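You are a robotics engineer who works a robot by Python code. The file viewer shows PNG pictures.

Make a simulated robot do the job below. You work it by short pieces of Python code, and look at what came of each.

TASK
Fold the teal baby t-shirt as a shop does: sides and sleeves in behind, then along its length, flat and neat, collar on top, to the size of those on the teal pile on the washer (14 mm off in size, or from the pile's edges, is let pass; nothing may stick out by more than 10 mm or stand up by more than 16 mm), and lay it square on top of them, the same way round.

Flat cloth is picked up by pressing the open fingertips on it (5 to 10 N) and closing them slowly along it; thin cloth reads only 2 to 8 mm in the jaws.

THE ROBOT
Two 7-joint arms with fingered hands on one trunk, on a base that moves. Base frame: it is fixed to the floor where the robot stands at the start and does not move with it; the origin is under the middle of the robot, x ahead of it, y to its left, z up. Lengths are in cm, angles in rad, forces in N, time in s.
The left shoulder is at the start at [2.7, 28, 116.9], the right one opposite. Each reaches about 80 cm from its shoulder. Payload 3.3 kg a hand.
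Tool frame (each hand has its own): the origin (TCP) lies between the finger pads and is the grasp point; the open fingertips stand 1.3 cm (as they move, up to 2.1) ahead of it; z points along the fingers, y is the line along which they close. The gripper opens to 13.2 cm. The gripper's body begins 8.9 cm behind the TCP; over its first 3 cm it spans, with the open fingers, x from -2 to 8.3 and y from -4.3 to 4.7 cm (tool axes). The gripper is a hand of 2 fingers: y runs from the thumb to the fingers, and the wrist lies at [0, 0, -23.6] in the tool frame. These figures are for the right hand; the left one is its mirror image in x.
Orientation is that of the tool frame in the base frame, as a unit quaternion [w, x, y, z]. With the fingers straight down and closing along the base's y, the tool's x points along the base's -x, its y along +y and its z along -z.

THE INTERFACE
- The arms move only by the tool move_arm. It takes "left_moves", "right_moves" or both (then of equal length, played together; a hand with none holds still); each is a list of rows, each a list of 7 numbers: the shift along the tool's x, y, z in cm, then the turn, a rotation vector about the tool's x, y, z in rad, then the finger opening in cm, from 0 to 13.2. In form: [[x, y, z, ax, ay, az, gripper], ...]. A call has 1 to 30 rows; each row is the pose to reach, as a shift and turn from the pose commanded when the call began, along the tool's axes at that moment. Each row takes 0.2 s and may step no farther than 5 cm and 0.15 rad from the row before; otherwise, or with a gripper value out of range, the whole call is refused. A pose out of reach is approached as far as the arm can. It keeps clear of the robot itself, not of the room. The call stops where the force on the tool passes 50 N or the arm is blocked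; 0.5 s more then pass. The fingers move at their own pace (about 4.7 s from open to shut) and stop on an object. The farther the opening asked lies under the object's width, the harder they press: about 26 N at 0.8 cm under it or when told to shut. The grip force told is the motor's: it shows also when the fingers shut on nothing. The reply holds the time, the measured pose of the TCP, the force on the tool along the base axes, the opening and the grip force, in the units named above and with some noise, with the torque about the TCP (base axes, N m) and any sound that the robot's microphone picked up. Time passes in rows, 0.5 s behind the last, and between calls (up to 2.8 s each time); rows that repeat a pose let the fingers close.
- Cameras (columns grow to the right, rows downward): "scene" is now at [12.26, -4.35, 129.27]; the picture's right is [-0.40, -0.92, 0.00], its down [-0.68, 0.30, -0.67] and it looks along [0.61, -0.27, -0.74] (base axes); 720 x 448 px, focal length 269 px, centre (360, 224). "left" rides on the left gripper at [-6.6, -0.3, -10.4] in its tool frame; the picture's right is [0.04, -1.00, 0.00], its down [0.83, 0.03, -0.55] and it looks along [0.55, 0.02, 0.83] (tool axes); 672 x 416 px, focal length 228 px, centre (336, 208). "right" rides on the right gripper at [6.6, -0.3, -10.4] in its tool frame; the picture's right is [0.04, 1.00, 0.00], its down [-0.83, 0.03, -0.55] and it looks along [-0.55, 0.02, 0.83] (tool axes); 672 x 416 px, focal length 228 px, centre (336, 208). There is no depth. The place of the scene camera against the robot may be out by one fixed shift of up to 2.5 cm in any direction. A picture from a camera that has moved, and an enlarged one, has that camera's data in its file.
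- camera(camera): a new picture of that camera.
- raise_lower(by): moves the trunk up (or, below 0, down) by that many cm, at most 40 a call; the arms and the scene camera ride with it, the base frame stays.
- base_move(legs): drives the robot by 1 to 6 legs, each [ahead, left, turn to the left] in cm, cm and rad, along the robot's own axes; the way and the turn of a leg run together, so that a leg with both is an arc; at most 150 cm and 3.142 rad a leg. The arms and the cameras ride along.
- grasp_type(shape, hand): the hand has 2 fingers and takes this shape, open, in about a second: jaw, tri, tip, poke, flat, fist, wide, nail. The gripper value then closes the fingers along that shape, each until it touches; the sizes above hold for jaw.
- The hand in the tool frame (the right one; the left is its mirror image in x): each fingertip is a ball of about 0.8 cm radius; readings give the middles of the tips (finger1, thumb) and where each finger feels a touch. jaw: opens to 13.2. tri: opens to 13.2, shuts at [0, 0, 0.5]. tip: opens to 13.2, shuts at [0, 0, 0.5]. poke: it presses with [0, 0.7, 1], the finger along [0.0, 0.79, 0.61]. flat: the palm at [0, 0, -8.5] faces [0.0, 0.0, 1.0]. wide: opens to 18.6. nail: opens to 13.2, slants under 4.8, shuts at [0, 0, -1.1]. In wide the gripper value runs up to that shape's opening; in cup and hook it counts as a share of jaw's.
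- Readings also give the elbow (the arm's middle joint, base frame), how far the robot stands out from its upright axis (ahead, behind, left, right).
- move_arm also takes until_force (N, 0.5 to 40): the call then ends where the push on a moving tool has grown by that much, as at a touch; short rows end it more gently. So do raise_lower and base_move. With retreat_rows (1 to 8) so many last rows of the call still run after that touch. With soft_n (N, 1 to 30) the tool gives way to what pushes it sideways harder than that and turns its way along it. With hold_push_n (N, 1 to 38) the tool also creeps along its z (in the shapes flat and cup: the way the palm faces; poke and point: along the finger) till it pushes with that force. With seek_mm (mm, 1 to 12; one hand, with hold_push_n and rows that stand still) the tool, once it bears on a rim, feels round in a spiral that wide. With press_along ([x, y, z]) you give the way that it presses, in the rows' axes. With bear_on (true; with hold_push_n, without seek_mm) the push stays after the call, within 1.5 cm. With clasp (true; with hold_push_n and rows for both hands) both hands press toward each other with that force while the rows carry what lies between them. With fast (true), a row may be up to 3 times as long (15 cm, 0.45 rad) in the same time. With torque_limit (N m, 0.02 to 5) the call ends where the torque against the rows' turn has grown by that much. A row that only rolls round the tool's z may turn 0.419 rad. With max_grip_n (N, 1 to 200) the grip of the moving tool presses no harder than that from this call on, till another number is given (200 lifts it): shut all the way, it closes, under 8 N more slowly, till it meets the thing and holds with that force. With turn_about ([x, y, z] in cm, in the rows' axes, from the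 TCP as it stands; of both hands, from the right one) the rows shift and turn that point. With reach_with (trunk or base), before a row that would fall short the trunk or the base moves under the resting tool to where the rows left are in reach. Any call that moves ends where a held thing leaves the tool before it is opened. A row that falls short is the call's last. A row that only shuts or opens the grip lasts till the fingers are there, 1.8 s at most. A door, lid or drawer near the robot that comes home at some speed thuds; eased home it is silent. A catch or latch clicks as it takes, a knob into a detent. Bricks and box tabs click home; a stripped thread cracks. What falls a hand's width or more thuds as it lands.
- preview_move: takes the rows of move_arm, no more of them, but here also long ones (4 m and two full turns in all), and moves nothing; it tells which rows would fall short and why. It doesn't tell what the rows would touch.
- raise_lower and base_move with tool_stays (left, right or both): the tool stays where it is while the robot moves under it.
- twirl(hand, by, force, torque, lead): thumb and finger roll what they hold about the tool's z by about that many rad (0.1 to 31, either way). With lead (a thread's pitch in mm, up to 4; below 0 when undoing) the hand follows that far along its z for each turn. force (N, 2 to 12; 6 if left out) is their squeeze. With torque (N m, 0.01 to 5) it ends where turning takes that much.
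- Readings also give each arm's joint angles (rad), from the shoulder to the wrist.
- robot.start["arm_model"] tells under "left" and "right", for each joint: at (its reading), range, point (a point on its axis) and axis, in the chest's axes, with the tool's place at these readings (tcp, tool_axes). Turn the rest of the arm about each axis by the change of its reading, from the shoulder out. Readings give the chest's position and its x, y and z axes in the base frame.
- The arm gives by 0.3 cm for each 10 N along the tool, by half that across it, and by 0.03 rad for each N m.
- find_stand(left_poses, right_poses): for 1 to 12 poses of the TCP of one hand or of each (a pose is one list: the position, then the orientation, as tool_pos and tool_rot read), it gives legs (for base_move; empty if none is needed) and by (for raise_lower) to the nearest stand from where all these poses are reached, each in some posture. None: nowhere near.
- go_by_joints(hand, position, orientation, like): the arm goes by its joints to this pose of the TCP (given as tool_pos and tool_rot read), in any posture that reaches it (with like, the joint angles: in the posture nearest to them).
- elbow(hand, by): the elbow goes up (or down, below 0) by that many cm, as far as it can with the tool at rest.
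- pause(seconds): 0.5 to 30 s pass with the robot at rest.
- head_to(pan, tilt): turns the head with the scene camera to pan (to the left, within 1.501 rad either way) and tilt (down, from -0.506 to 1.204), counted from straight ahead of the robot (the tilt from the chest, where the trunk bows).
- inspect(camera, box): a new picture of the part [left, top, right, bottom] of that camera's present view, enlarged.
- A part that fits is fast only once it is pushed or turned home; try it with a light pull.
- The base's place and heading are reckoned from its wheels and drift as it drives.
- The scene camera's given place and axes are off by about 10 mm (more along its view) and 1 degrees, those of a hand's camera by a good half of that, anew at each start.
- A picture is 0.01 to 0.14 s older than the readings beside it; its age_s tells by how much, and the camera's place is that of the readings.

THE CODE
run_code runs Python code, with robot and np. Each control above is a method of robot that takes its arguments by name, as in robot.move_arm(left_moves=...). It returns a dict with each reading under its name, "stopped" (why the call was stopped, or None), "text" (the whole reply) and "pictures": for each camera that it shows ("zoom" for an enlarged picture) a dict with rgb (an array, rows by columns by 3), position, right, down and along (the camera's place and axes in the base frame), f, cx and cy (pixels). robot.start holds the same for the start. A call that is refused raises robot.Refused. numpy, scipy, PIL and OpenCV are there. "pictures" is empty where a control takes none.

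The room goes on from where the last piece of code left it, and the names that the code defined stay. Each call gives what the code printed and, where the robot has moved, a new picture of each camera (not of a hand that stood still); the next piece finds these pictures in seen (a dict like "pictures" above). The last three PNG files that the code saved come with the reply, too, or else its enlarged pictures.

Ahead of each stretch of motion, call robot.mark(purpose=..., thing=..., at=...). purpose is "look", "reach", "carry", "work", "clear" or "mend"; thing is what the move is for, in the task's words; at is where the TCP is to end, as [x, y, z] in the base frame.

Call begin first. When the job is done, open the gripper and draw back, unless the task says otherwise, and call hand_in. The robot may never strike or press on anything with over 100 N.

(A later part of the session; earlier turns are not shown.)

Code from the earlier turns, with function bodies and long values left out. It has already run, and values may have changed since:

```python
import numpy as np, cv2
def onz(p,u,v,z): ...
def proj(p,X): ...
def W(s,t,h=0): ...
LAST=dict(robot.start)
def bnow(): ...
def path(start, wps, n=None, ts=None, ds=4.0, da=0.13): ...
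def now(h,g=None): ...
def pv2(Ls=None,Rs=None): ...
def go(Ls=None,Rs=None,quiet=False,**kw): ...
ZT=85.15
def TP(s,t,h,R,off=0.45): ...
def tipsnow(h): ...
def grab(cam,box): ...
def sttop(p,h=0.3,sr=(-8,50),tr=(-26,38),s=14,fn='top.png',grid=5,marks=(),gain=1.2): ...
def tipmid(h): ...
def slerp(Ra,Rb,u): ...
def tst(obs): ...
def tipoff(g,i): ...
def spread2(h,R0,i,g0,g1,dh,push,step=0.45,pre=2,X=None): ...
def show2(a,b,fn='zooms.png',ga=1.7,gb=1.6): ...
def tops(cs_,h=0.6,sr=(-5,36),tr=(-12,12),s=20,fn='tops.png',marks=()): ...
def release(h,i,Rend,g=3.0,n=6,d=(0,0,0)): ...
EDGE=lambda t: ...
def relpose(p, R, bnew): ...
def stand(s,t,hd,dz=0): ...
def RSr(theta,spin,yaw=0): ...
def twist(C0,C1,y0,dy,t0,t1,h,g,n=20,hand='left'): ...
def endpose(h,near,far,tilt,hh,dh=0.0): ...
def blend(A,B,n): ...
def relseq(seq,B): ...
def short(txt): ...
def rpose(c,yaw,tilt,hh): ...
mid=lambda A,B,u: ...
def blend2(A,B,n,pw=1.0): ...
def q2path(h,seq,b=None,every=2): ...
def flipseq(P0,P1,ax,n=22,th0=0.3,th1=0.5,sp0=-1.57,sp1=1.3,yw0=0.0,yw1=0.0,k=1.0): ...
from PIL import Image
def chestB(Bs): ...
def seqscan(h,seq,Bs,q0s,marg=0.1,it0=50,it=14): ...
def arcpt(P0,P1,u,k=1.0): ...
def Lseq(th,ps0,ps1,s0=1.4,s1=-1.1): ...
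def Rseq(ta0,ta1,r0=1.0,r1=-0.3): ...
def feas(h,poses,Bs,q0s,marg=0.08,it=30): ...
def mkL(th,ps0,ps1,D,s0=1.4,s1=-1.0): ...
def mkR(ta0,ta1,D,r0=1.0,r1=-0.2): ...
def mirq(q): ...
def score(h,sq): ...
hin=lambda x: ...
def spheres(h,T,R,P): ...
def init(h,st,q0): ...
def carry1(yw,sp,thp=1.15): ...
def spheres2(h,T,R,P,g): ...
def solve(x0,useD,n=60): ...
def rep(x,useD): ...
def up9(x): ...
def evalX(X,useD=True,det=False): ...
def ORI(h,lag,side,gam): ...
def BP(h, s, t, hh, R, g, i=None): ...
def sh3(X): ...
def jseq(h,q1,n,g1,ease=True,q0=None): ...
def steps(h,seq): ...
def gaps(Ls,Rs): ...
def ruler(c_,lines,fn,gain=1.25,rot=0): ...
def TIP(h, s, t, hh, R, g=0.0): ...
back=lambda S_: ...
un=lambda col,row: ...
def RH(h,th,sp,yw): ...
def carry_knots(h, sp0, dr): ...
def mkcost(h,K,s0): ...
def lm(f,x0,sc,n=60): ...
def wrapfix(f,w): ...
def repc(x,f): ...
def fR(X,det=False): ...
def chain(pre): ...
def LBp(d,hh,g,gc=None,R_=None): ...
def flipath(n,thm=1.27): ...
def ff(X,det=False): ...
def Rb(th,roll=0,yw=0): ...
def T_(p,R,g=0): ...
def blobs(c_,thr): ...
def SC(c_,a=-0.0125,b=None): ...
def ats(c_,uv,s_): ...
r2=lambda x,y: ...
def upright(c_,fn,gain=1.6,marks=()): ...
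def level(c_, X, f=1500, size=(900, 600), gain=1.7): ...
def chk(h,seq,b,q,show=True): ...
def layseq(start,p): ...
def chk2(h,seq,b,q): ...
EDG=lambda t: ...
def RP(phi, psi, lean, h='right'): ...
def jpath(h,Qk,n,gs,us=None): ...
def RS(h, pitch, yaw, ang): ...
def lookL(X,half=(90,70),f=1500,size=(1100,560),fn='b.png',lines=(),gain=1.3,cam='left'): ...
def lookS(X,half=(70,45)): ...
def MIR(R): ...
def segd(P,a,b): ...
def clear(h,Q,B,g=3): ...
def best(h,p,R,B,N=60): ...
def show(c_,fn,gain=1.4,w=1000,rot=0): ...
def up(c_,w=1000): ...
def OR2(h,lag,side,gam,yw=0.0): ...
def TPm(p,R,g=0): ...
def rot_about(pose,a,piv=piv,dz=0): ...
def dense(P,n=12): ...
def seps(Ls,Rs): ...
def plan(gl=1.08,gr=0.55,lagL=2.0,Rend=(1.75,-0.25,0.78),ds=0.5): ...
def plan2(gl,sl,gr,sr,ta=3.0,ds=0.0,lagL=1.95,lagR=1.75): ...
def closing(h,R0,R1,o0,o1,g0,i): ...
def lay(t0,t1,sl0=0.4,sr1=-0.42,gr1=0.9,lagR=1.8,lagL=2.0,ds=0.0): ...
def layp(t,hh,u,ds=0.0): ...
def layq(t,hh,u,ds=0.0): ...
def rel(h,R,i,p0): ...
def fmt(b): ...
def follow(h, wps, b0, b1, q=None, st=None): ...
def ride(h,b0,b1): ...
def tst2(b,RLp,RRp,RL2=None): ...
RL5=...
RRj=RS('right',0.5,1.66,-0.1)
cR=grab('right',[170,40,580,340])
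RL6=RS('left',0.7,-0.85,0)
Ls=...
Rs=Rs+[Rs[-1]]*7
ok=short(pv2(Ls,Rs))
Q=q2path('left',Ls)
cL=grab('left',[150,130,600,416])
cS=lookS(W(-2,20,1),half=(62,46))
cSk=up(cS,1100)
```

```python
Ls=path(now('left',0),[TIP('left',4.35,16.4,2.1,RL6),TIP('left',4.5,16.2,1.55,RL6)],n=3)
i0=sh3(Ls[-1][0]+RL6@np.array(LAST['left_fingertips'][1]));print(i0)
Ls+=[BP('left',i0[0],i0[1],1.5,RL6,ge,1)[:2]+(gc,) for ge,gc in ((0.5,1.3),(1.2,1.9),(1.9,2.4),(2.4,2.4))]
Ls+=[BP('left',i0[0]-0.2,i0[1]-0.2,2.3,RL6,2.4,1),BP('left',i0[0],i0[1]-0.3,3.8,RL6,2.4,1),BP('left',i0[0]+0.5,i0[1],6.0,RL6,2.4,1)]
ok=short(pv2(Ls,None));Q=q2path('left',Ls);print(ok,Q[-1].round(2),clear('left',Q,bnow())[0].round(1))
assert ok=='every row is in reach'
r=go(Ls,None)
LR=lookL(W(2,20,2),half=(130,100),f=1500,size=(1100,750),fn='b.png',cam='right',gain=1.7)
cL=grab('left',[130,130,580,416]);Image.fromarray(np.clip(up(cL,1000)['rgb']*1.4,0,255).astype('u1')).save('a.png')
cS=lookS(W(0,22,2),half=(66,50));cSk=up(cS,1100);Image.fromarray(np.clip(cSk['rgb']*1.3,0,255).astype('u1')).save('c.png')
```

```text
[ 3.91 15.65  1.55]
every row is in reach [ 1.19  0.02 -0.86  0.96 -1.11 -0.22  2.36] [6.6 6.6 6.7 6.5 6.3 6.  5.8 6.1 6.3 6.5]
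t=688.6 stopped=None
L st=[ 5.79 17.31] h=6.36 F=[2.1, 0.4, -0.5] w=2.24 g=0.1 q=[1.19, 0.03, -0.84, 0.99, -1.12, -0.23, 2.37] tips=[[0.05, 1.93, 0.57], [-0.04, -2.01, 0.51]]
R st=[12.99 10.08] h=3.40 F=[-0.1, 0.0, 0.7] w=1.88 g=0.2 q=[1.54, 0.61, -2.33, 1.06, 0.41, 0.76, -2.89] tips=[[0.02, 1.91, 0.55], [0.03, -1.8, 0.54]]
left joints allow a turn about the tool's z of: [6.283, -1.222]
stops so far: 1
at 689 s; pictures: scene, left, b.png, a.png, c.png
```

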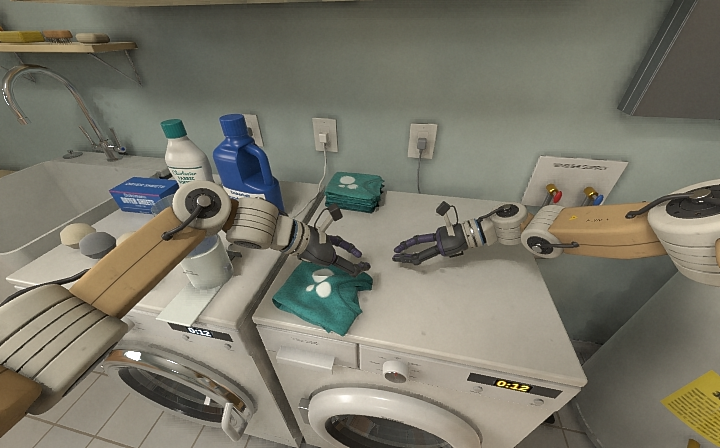

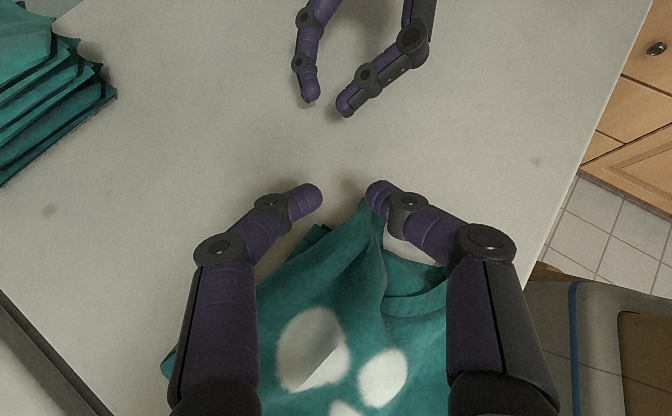

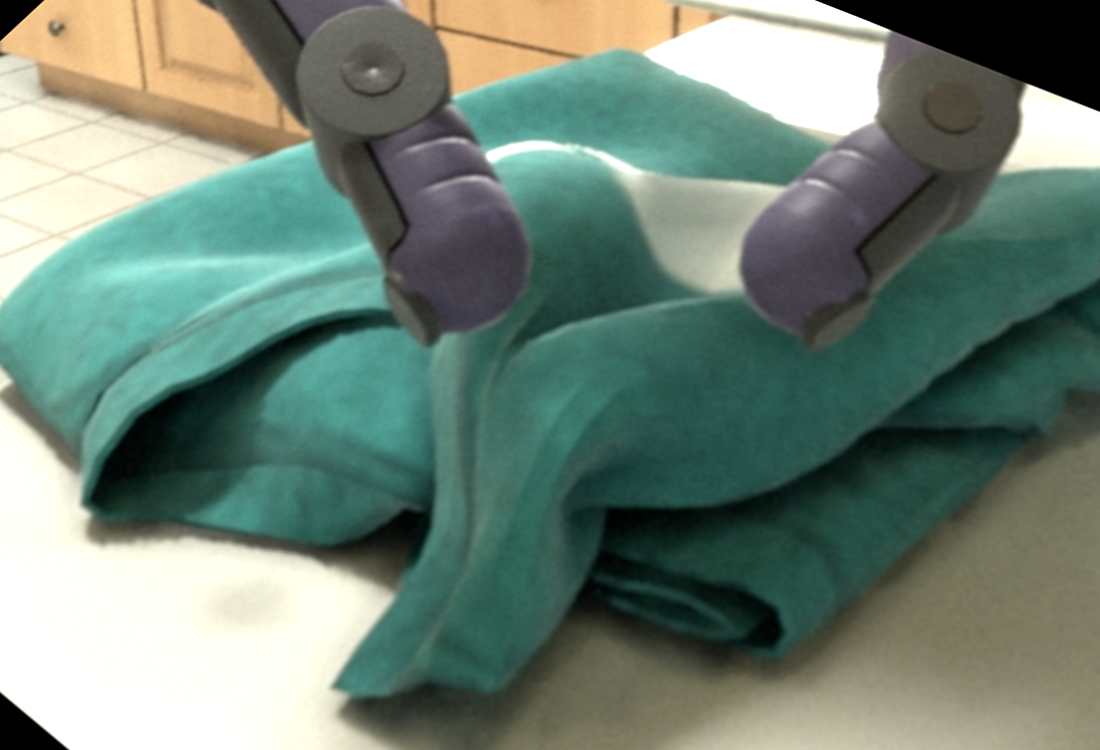

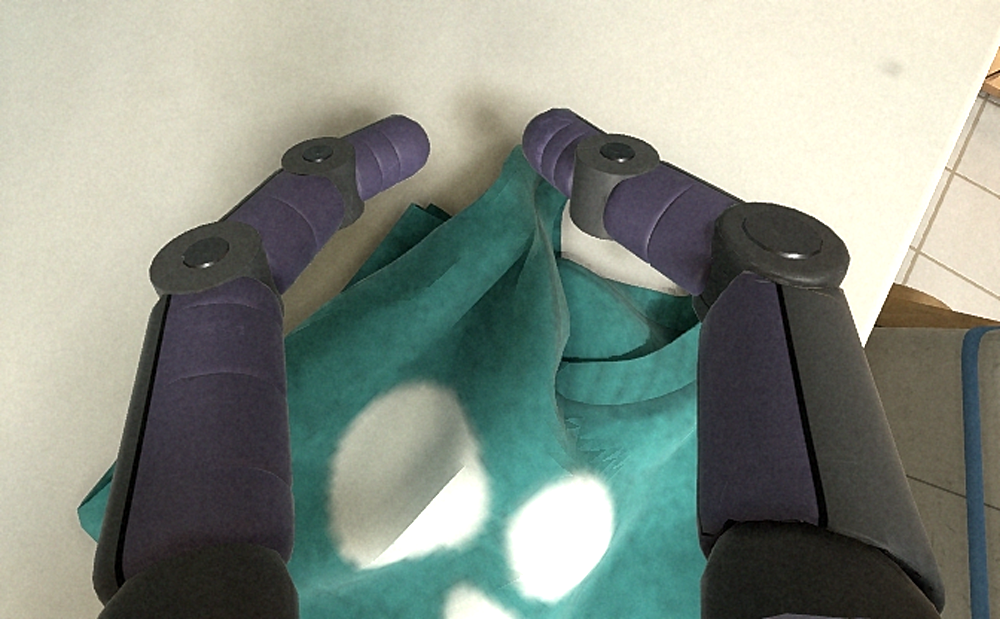

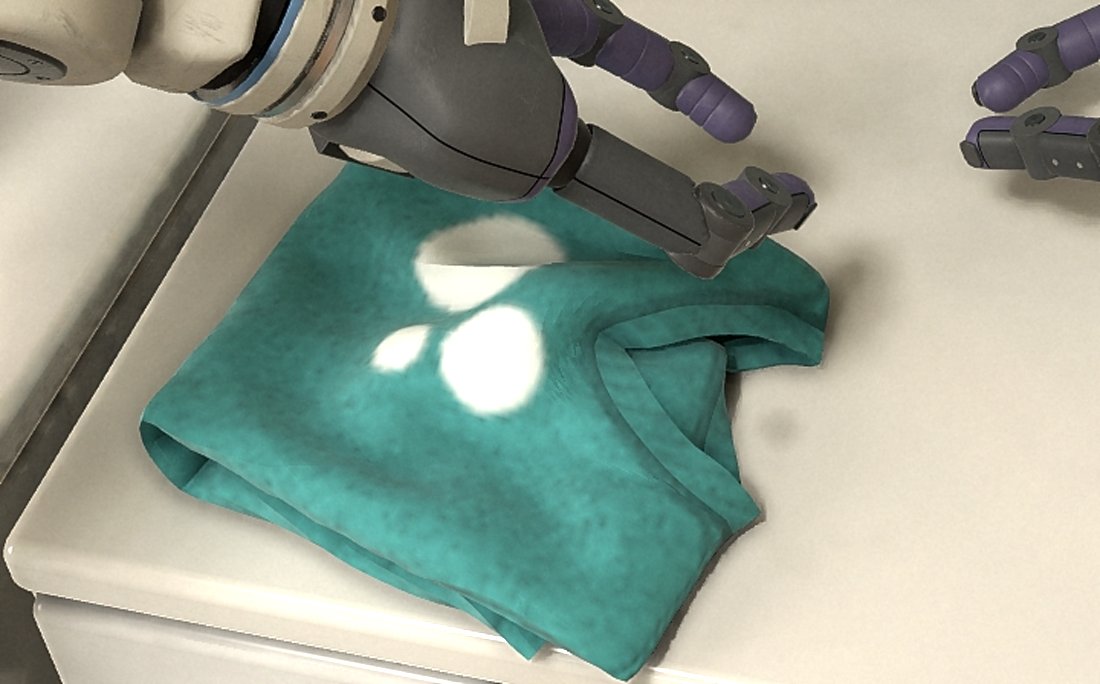

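```python
kL=up(cL,1000)
def fixS(c_):
    # shift the scene camera so that it agrees with the hands' own fingertips
    d=dict(c_);d['position']=c_['position']+SH;return d
print('balls in scene',[proj(cSk,x).round() for x in tipsnow('left')+tipsnow('right')])
for n,a,b in [('far neck',(335,687),(820,365)),('corner',(497,690),(828,295)),('near neck',(90,510),(760,515)),('back kink',(425,510),(725,345)),('neck low',(385,318),(627,348))]:
    print(n,tst([(LR,*a),(cSk,*b)]))
for n,a,b in [('hem corner',(778,655),(414,204)),('hump dot',(625,172),(465,465)),('crest',(610,385),(490,240))]:
    print(n,tst([(LR,*a),(kL,*b)]))
print('corner L',[sh3(onz(kL,519,147,ZT+h_)) for h_ in (0.6,1.2)])
sttop(cL,h=2.5,sr=(-6,11),tr=(12,32),s=48,fn='a.png',grid=1,gain=1.5)
```

```text
balls in scene [array([742., 112.]), array([796., 191.]), array([1012.,   83.]), array([1001.,  136.])]
far neck (array([ 3.12, 14.41, -0.  ]), array([0.06, 0.06]))
corner (array([ 5.42, 14.9 ,  0.77]), array([0.11, 0.11]))
near neck (array([-2.76, 14.62,  0.17]), array([0.07, 0.07]))
back kink (array([ 2.16, 17.18,  1.06]), array([0.12, 0.12]))
neck low (array([-0.37, 19.22,  2.81]), array([0.41, 0.41]))
hem corner (array([ 7.49, 18.54,  0.28]), array([0.14, 0.14]))
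hump dot (array([ 1.2 , 23.09,  4.28]), array([0.18, 0.18]))
crest (array([ 4.44, 18.34,  3.39]), array([0.05, 0.05]))
corner L [array([ 5.91, 14.51,  0.6 ]), array([ 5.83, 14.71,  1.2 ])]
at 689 s; pictures: a.png
```

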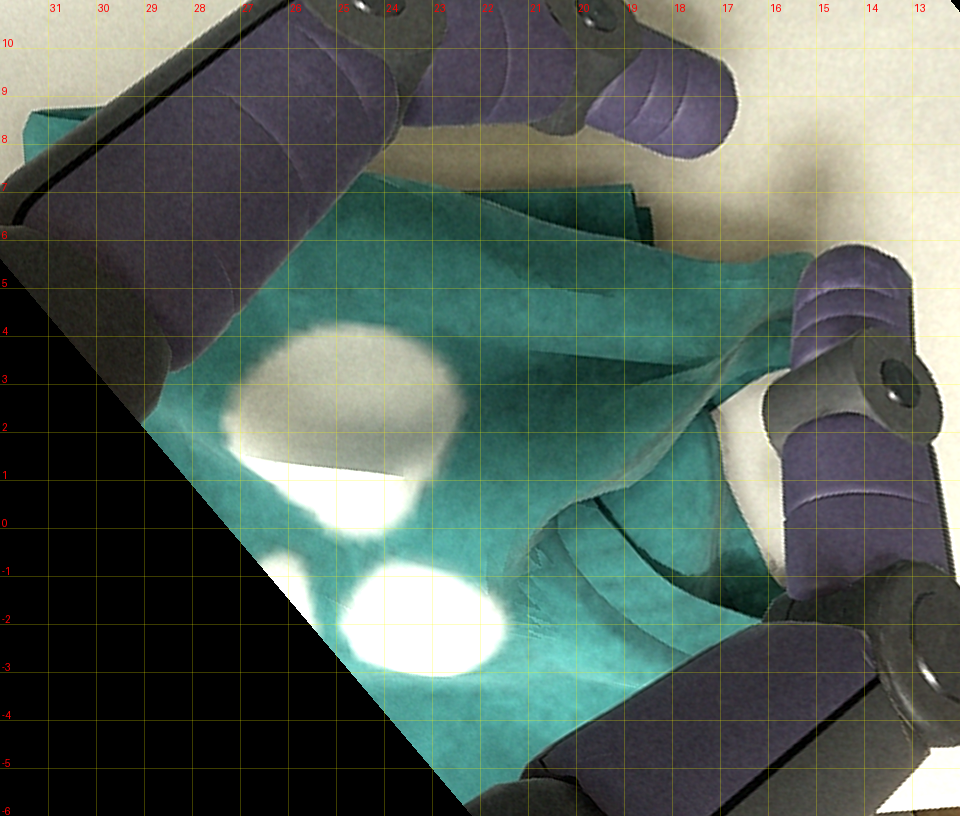

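```python
RPc=RS('right',0.33,1.74,-0.08)
Rs=path(now('right'),[BP('right',10.2,15,3.0,RS('right',0.38,1.72,-0.12),6,1),BP('right',9.6,21.0,2.3,RPc,7,1),BP('right',8.8,23.4,2.1,RPc,7,1)],ts=[7,10,12],n=12)
Rs+=[BP('right',s_,t_,2.1,RPc,7,1) for s_,t_ in ((8.0,23.6),(7.2,23.8),(6.5,23.9),(5.9,24.0))]
ok=short(pv2(None,Rs));print(ok,gaps([now('left')]*len(Rs),Rs)[0],q2path('right',Rs)[[11,-1]].round(2),[sh3(a[0]+a[1]@tipoff(7,0))[2] for a in Rs[::3]])
if ok=='every row is in reach' and gaps([now('left')]*len(Rs),Rs)[0].min()>0.5:
    robot.mark(purpose='work',thing='teal baby t-shirt (far side tucked in)',at=[float(x) for x in Rs[-1][0]])
    r=go(None,Rs);print([sh3(x) for x in tipsnow('right')])
    LR=lookL(W(4,23,2),half=(150,120),f=900,size=(1100,750),fn='b.png',cam='right',gain=1.7)
    cL=grab('left',[130,130,580,416]);sttop(cL,h=2.0,sr=(-6,11),tr=(12,32),s=48,fn='a.png',grid=1,gain=1.5)
```

```text
[('right', '10, 11, 12, 13', '(1 is at the shoulder)')] [ 7.   6.7  6.3  5.7  4.9  4.2  3.4  2.6  2.   0.7  0.5  0.7  0.3 -0.1
 -0.3 -0.4] [[ 1.22  0.12 -2.02  0.3   0.4   0.94 -2.98]
 [ 1.23  0.14 -2.14  0.41  0.54  0.83 -2.88]] [np.float64(2.28), np.float64(2.26), np.float64(2.1), np.float64(1.65), np.float64(1.45), np.float64(1.45)]
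at 689 s; pictures: scene
```

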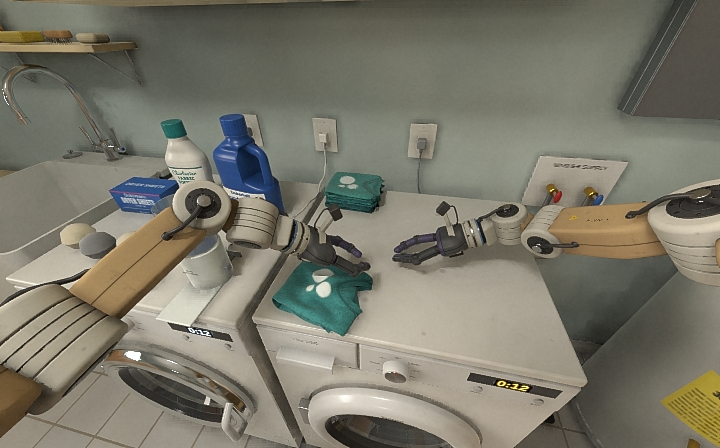

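```python
RPc=RS('right',0.36,1.66,-0.08)
Rs=path(now('right'),[BP('right',10.2,15,3.0,RS('right',0.4,1.68,-0.12),6,1),BP('right',9.4,21.0,2.3,RPc,7,1),BP('right',8.6,23.3,2.1,RPc,7,1)],ts=[7,10,12],n=12)
Rs+=[BP('right',s_,t_,2.1,slerp(RPc,RS('right',0.36,1.74,-0.08),u_),7,1) for s_,t_,u_ in ((7.9,23.5,0.2),(7.2,23.7,0.5),(6.5,23.9,0.8),(5.9,24.0,1))]
RL7=RS('left',0.7,-0.6,0)
Ls=path(now('left'),[T_((1.0,18.5,9.0),RL7,2.4)],n=6);Ls+=[Ls[-1]]*10
ok=short(pv2(Ls,Rs));print(ok,gaps(Ls,Rs)[0],q2path('right',Rs)[[11,-1]].round(2),q2path('left',Ls)[-1].round(2))
if ok=='every row is in reach' and gaps(Ls,Rs)[0].min()>0.5:
    robot.mark(purpose='work',thing='teal baby t-shirt (far side tucked in)',at=[float(x) for x in Rs[-1][0]])
    r=go(Ls,Rs);print([sh3(x) for x in tipsnow('right')])
    LR=lookL(W(4,23,2),half=(150,120),f=900,size=(1100,750),fn='b.png',cam='right',gain=1.7)
    cL=grab('left',[130,110,580,416]);sttop(cL,h=2.0,sr=(-9,11),tr=(12,35),s=42,fn='a.png',grid=1,gain=1.5)
```

```text
every row is in reach [ 7.8  8.4  8.9  9.3  9.6 10.   9.4  8.8  7.8  7.1  6.6  6.2  5.8  5.4
  5.   4.7] [[ 1.28  0.21 -2.1   0.52  0.4   0.75 -2.96]
 [ 1.29  0.19 -2.13  0.55  0.42  0.78 -2.97]] [ 1.03  0.17 -0.76  1.59 -1.24 -0.59  2.87]
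t=692.8 stopped=None
L st=[ 0.55 18.79] h=9.31 F=[2.1, 0.6, -0.8] w=2.22 g=0.1 q=[1.04, 0.18, -0.77, 1.63, -1.24, -0.58, 2.92] tips=[[0.05, 1.93, 0.57], [-0.04, -2.01, 0.51]]
R st=[10.37 24.17] h=1.95 F=[-0.3, 0.1, 0.7] w=6.97 g=0.0 q=[1.32, 0.22, -2.16, 0.64, 0.43, 0.73, -2.95] tips=[[0.02, 4.28, 0.58], [0.0, -4.36, 0.52]]
left joints allow a turn about the tool's z of: [6.283, -0.175]
right joints allow a turn about the tool's z of: [6.283, -0.349]
stops so far: 1
[array([14.51, 25.29,  1.42]), array([ 5.98, 24.06,  2.12])]
at 693 s; pictures: scene, right, left, b.png, a.png
```

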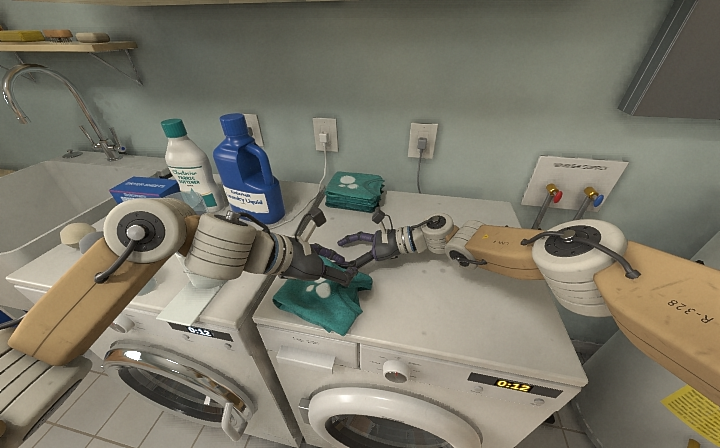

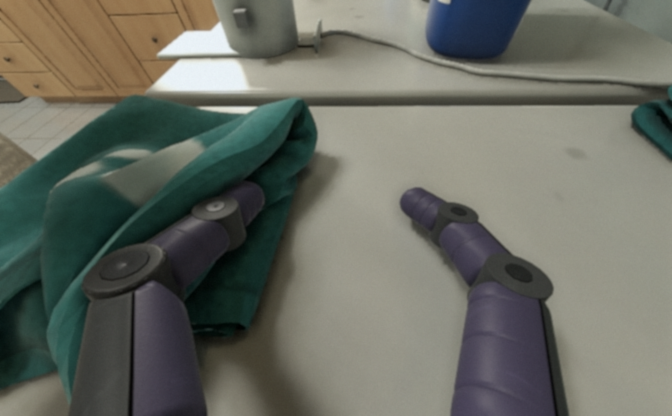

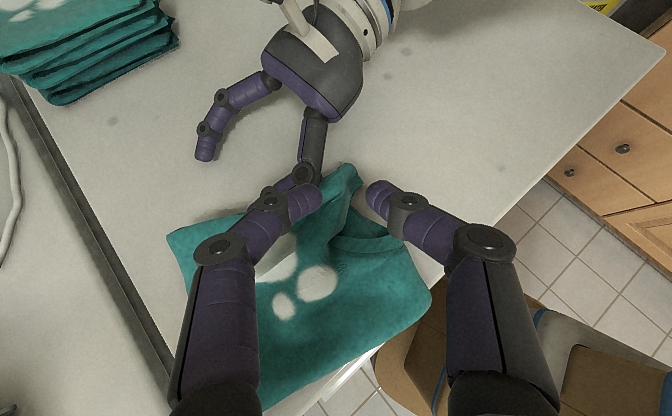

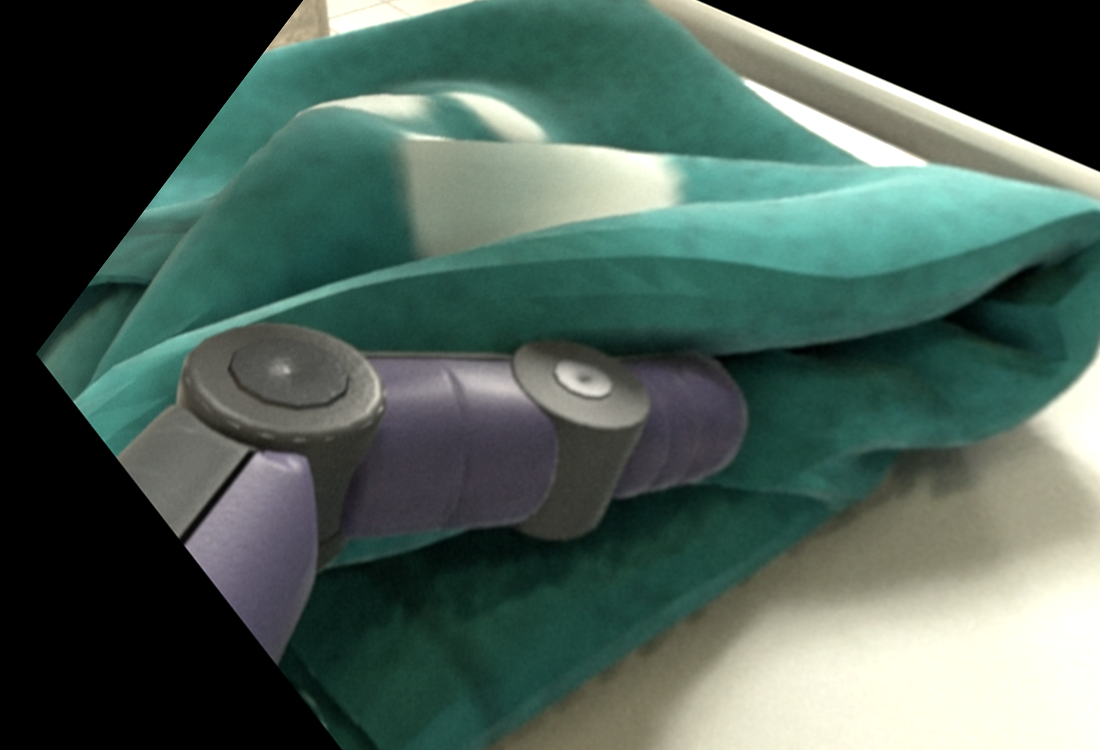

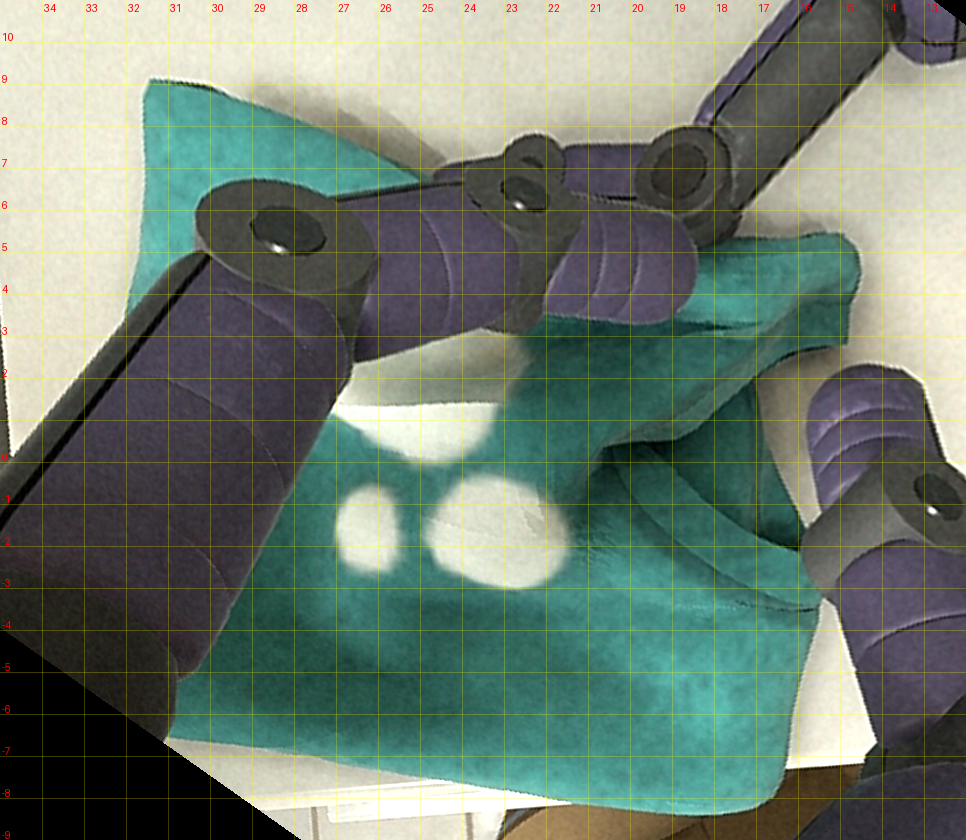

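```python
Rs=path(now('right',7),[BP('right',7.6,23.3,2.0,RPc,7,1),BP('right',9.6,20.5,2.4,RPc,7,1),BP('right',11.5,13,3.0,RS('right',0.42,1.72,-0.16),6,1)],n=9)
RL8=RS('left',0.78,-0.08,-0.12)
Ls=path(now('left'),[T_((2.0,20.2,6.5),RL8,4.0),T_((2.6,20.3,4.6),RL8,4.0)],n=9)
Ls+=[T_(p_,RL8,4.0) for p_ in ((2.7,20.3,3.7),(3.1,20.3,3.2),(3.7,20.2,2.85),(4.3,20.15,2.6),(4.8,20.1,2.35))]
Rs+=[Rs[-1]]*5
ok=short(pv2(Ls,Rs));print(ok,gaps(Ls,Rs)[0],q2path('left',Ls)[[8,-1]].round(2),steps('left',Ls))
if ok=='every row is in reach' and gaps(Ls,Rs)[0].min()>0.5:
    robot.mark(purpose='work',thing='teal baby t-shirt (smoothing the collar half)',at=[float(x) for x in Ls[-1][0]])
    r=go(Ls,Rs);print([sh3(x) for x in tipsnow('left')])
    LR=lookL(W(2,21,2),half=(130,100),f=1300,size=(1100,750),fn='b.png',cam='right',gain=1.7)
    cL=grab('left',[90,110,560,416]);sttop(cL,h=1.6,sr=(-7,11),tr=(11,34),s=44,fn='a.png',grid=1,gain=1.5)
```

```text
every row is in reach [5.4 6.1 6.9 7.8 8.2 8.5 8.9 8.9 8.6 8.5 8.1 7.5 7.  6.6] [[ 0.84 -0.04 -0.71  1.57 -1.11 -1.23  2.89]
 [ 0.9  -0.   -0.88  1.45 -0.85 -1.1   2.79]] (np.float64(1.89), np.float64(0.058))
t=696.7 stopped=None
L st=[ 4.5  20.11] h=2.63 F=[1.2, 0.8, -1.4] w=3.78 g=0.1 q=[0.8, -0.05, -0.75, 1.48, -0.79, -1.2, 2.59] tips=[[-0.06, 2.75, 0.64], [-0.01, -2.8, 0.54]]
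R st=[15.33 12.94] h=2.67 F=[-0.2, 0.3, 0.8] w=6.04 g=0.1 q=[1.4, 0.46, -2.26, 0.72, 0.52, 0.86, -2.85] tips=[[-0.05, 3.79, 0.54], [0.02, -3.77, 0.44]]
left joints allow a turn about the tool's z of: [5.411, -1.047]
right joints allow a turn about the tool's z of: [6.283, -0.524]
stops so far: 1
[array([ 5.45, 22.76,  2.45]), array([ 4.43, 17.32,  2.02])]
at 697 s; pictures: scene, right, left, b.png, a.png
```

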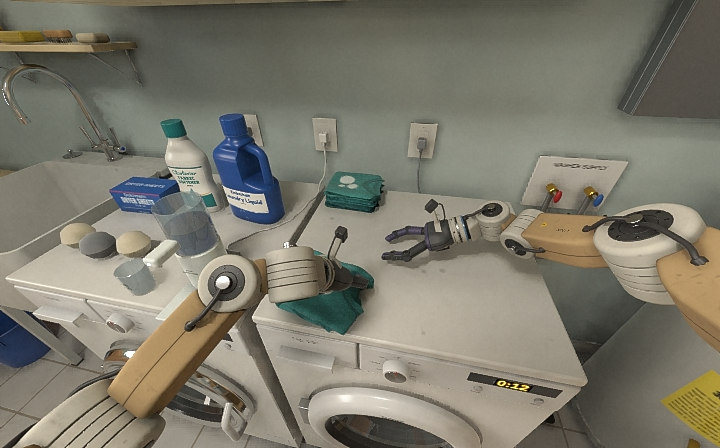

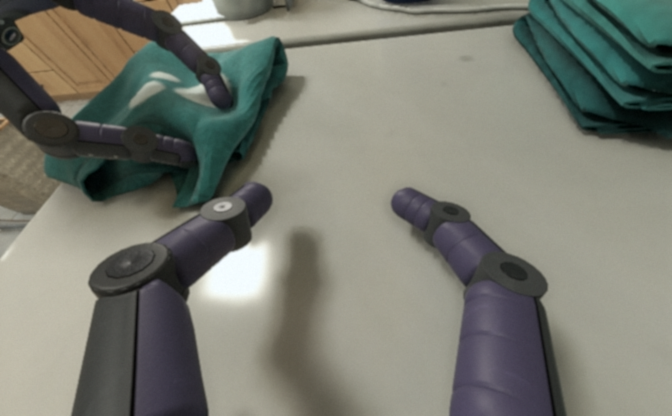

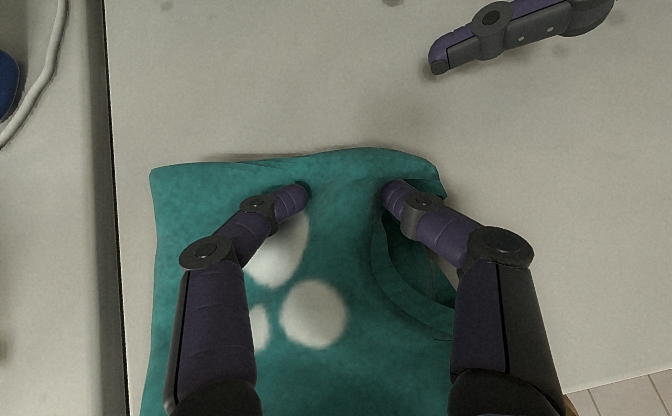

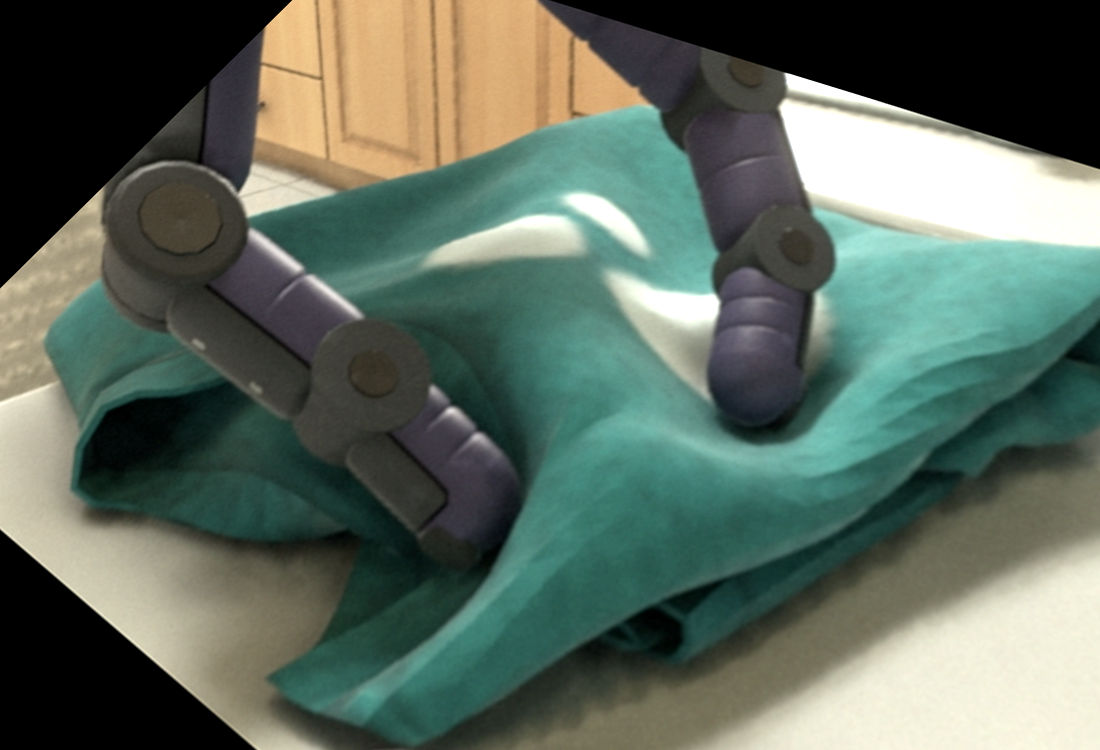

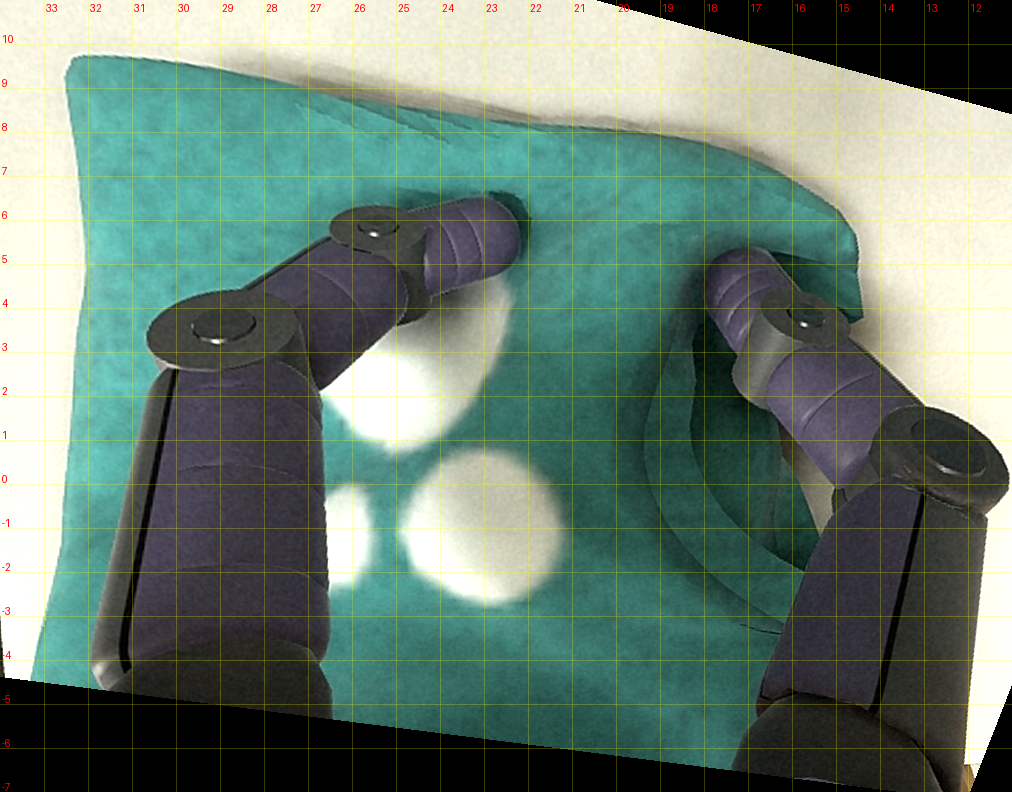

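```python
RL9=RS('left',0.8,-0.1,0)
Ls=path(now('left'),[T_((4.6,20.3,3.6),RL8,3.4),T_((1.8,21.6,5.2),RL9,2.0),T_((0.0,22.6,4.8),RL9,1.6)],n=7)
robot.mark(purpose='work',thing='teal baby t-shirt (pressing it flat)',at=[float(x) for x in TP(0,22.6,2,RL9)])
r=go(Ls,None,quiet=True)
Ls=[T_((0.0,22.6,h_),RL9,1.6) for h_ in (3.8,3.0,2.5,2.1,1.8,1.5)]
r=go(Ls,None,until_force=7);print([sh3(x) for x in tipsnow('left')])
LR=lookL(W(1,21,2),half=(130,100),f=1300,size=(1100,750),fn='a.png',cam='right',gain=1.7)
Ls=[T_((0.0,22.6,h_),RL9,1.6) for h_ in (2.6,4.0,6.0,8.0)]
r=go(Ls,None,quiet=True)
LR=lookL(W(1,21,2),half=(130,100),f=1300,size=(1100,750),fn='b.png',cam='right',gain=1.7)
cL=grab('left',[120,90,560,416]);sttop(cL,h=1.6,sr=(-11,11),tr=(11,35),s=40,fn='c.png',grid=1,gain=1.5)
```

```text
t=701.4 stopped=None
L st=[-0.39 22.6 ] h=1.97 F=[2.2, 0.9, 2.2] w=1.81 g=0.1 q=[0.59, -0.07, -0.48, 1.71, -1.05, -1.33, 2.68] tips=[[0.01, 1.6, 0.54], [-0.01, -1.63, 0.45]]
R st=[15.3  12.91] h=2.74 F=[-0.1, 0.3, 0.8] w=6.04 g=0.2 q=[1.4, 0.46, -2.26, 0.73, 0.52, 0.86, -2.85] tips=[[-0.05, 3.79, 0.54], [0.02, -3.77, 0.44]]
left joints allow a turn about the tool's z of: [6.283, -0.698]
stops so far: 1
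[array([ 0.13, 24.16,  1.57]), array([-0.23, 20.95,  1.66])]
at 703 s; pictures: scene, left, a.png, b.png, c.png
```

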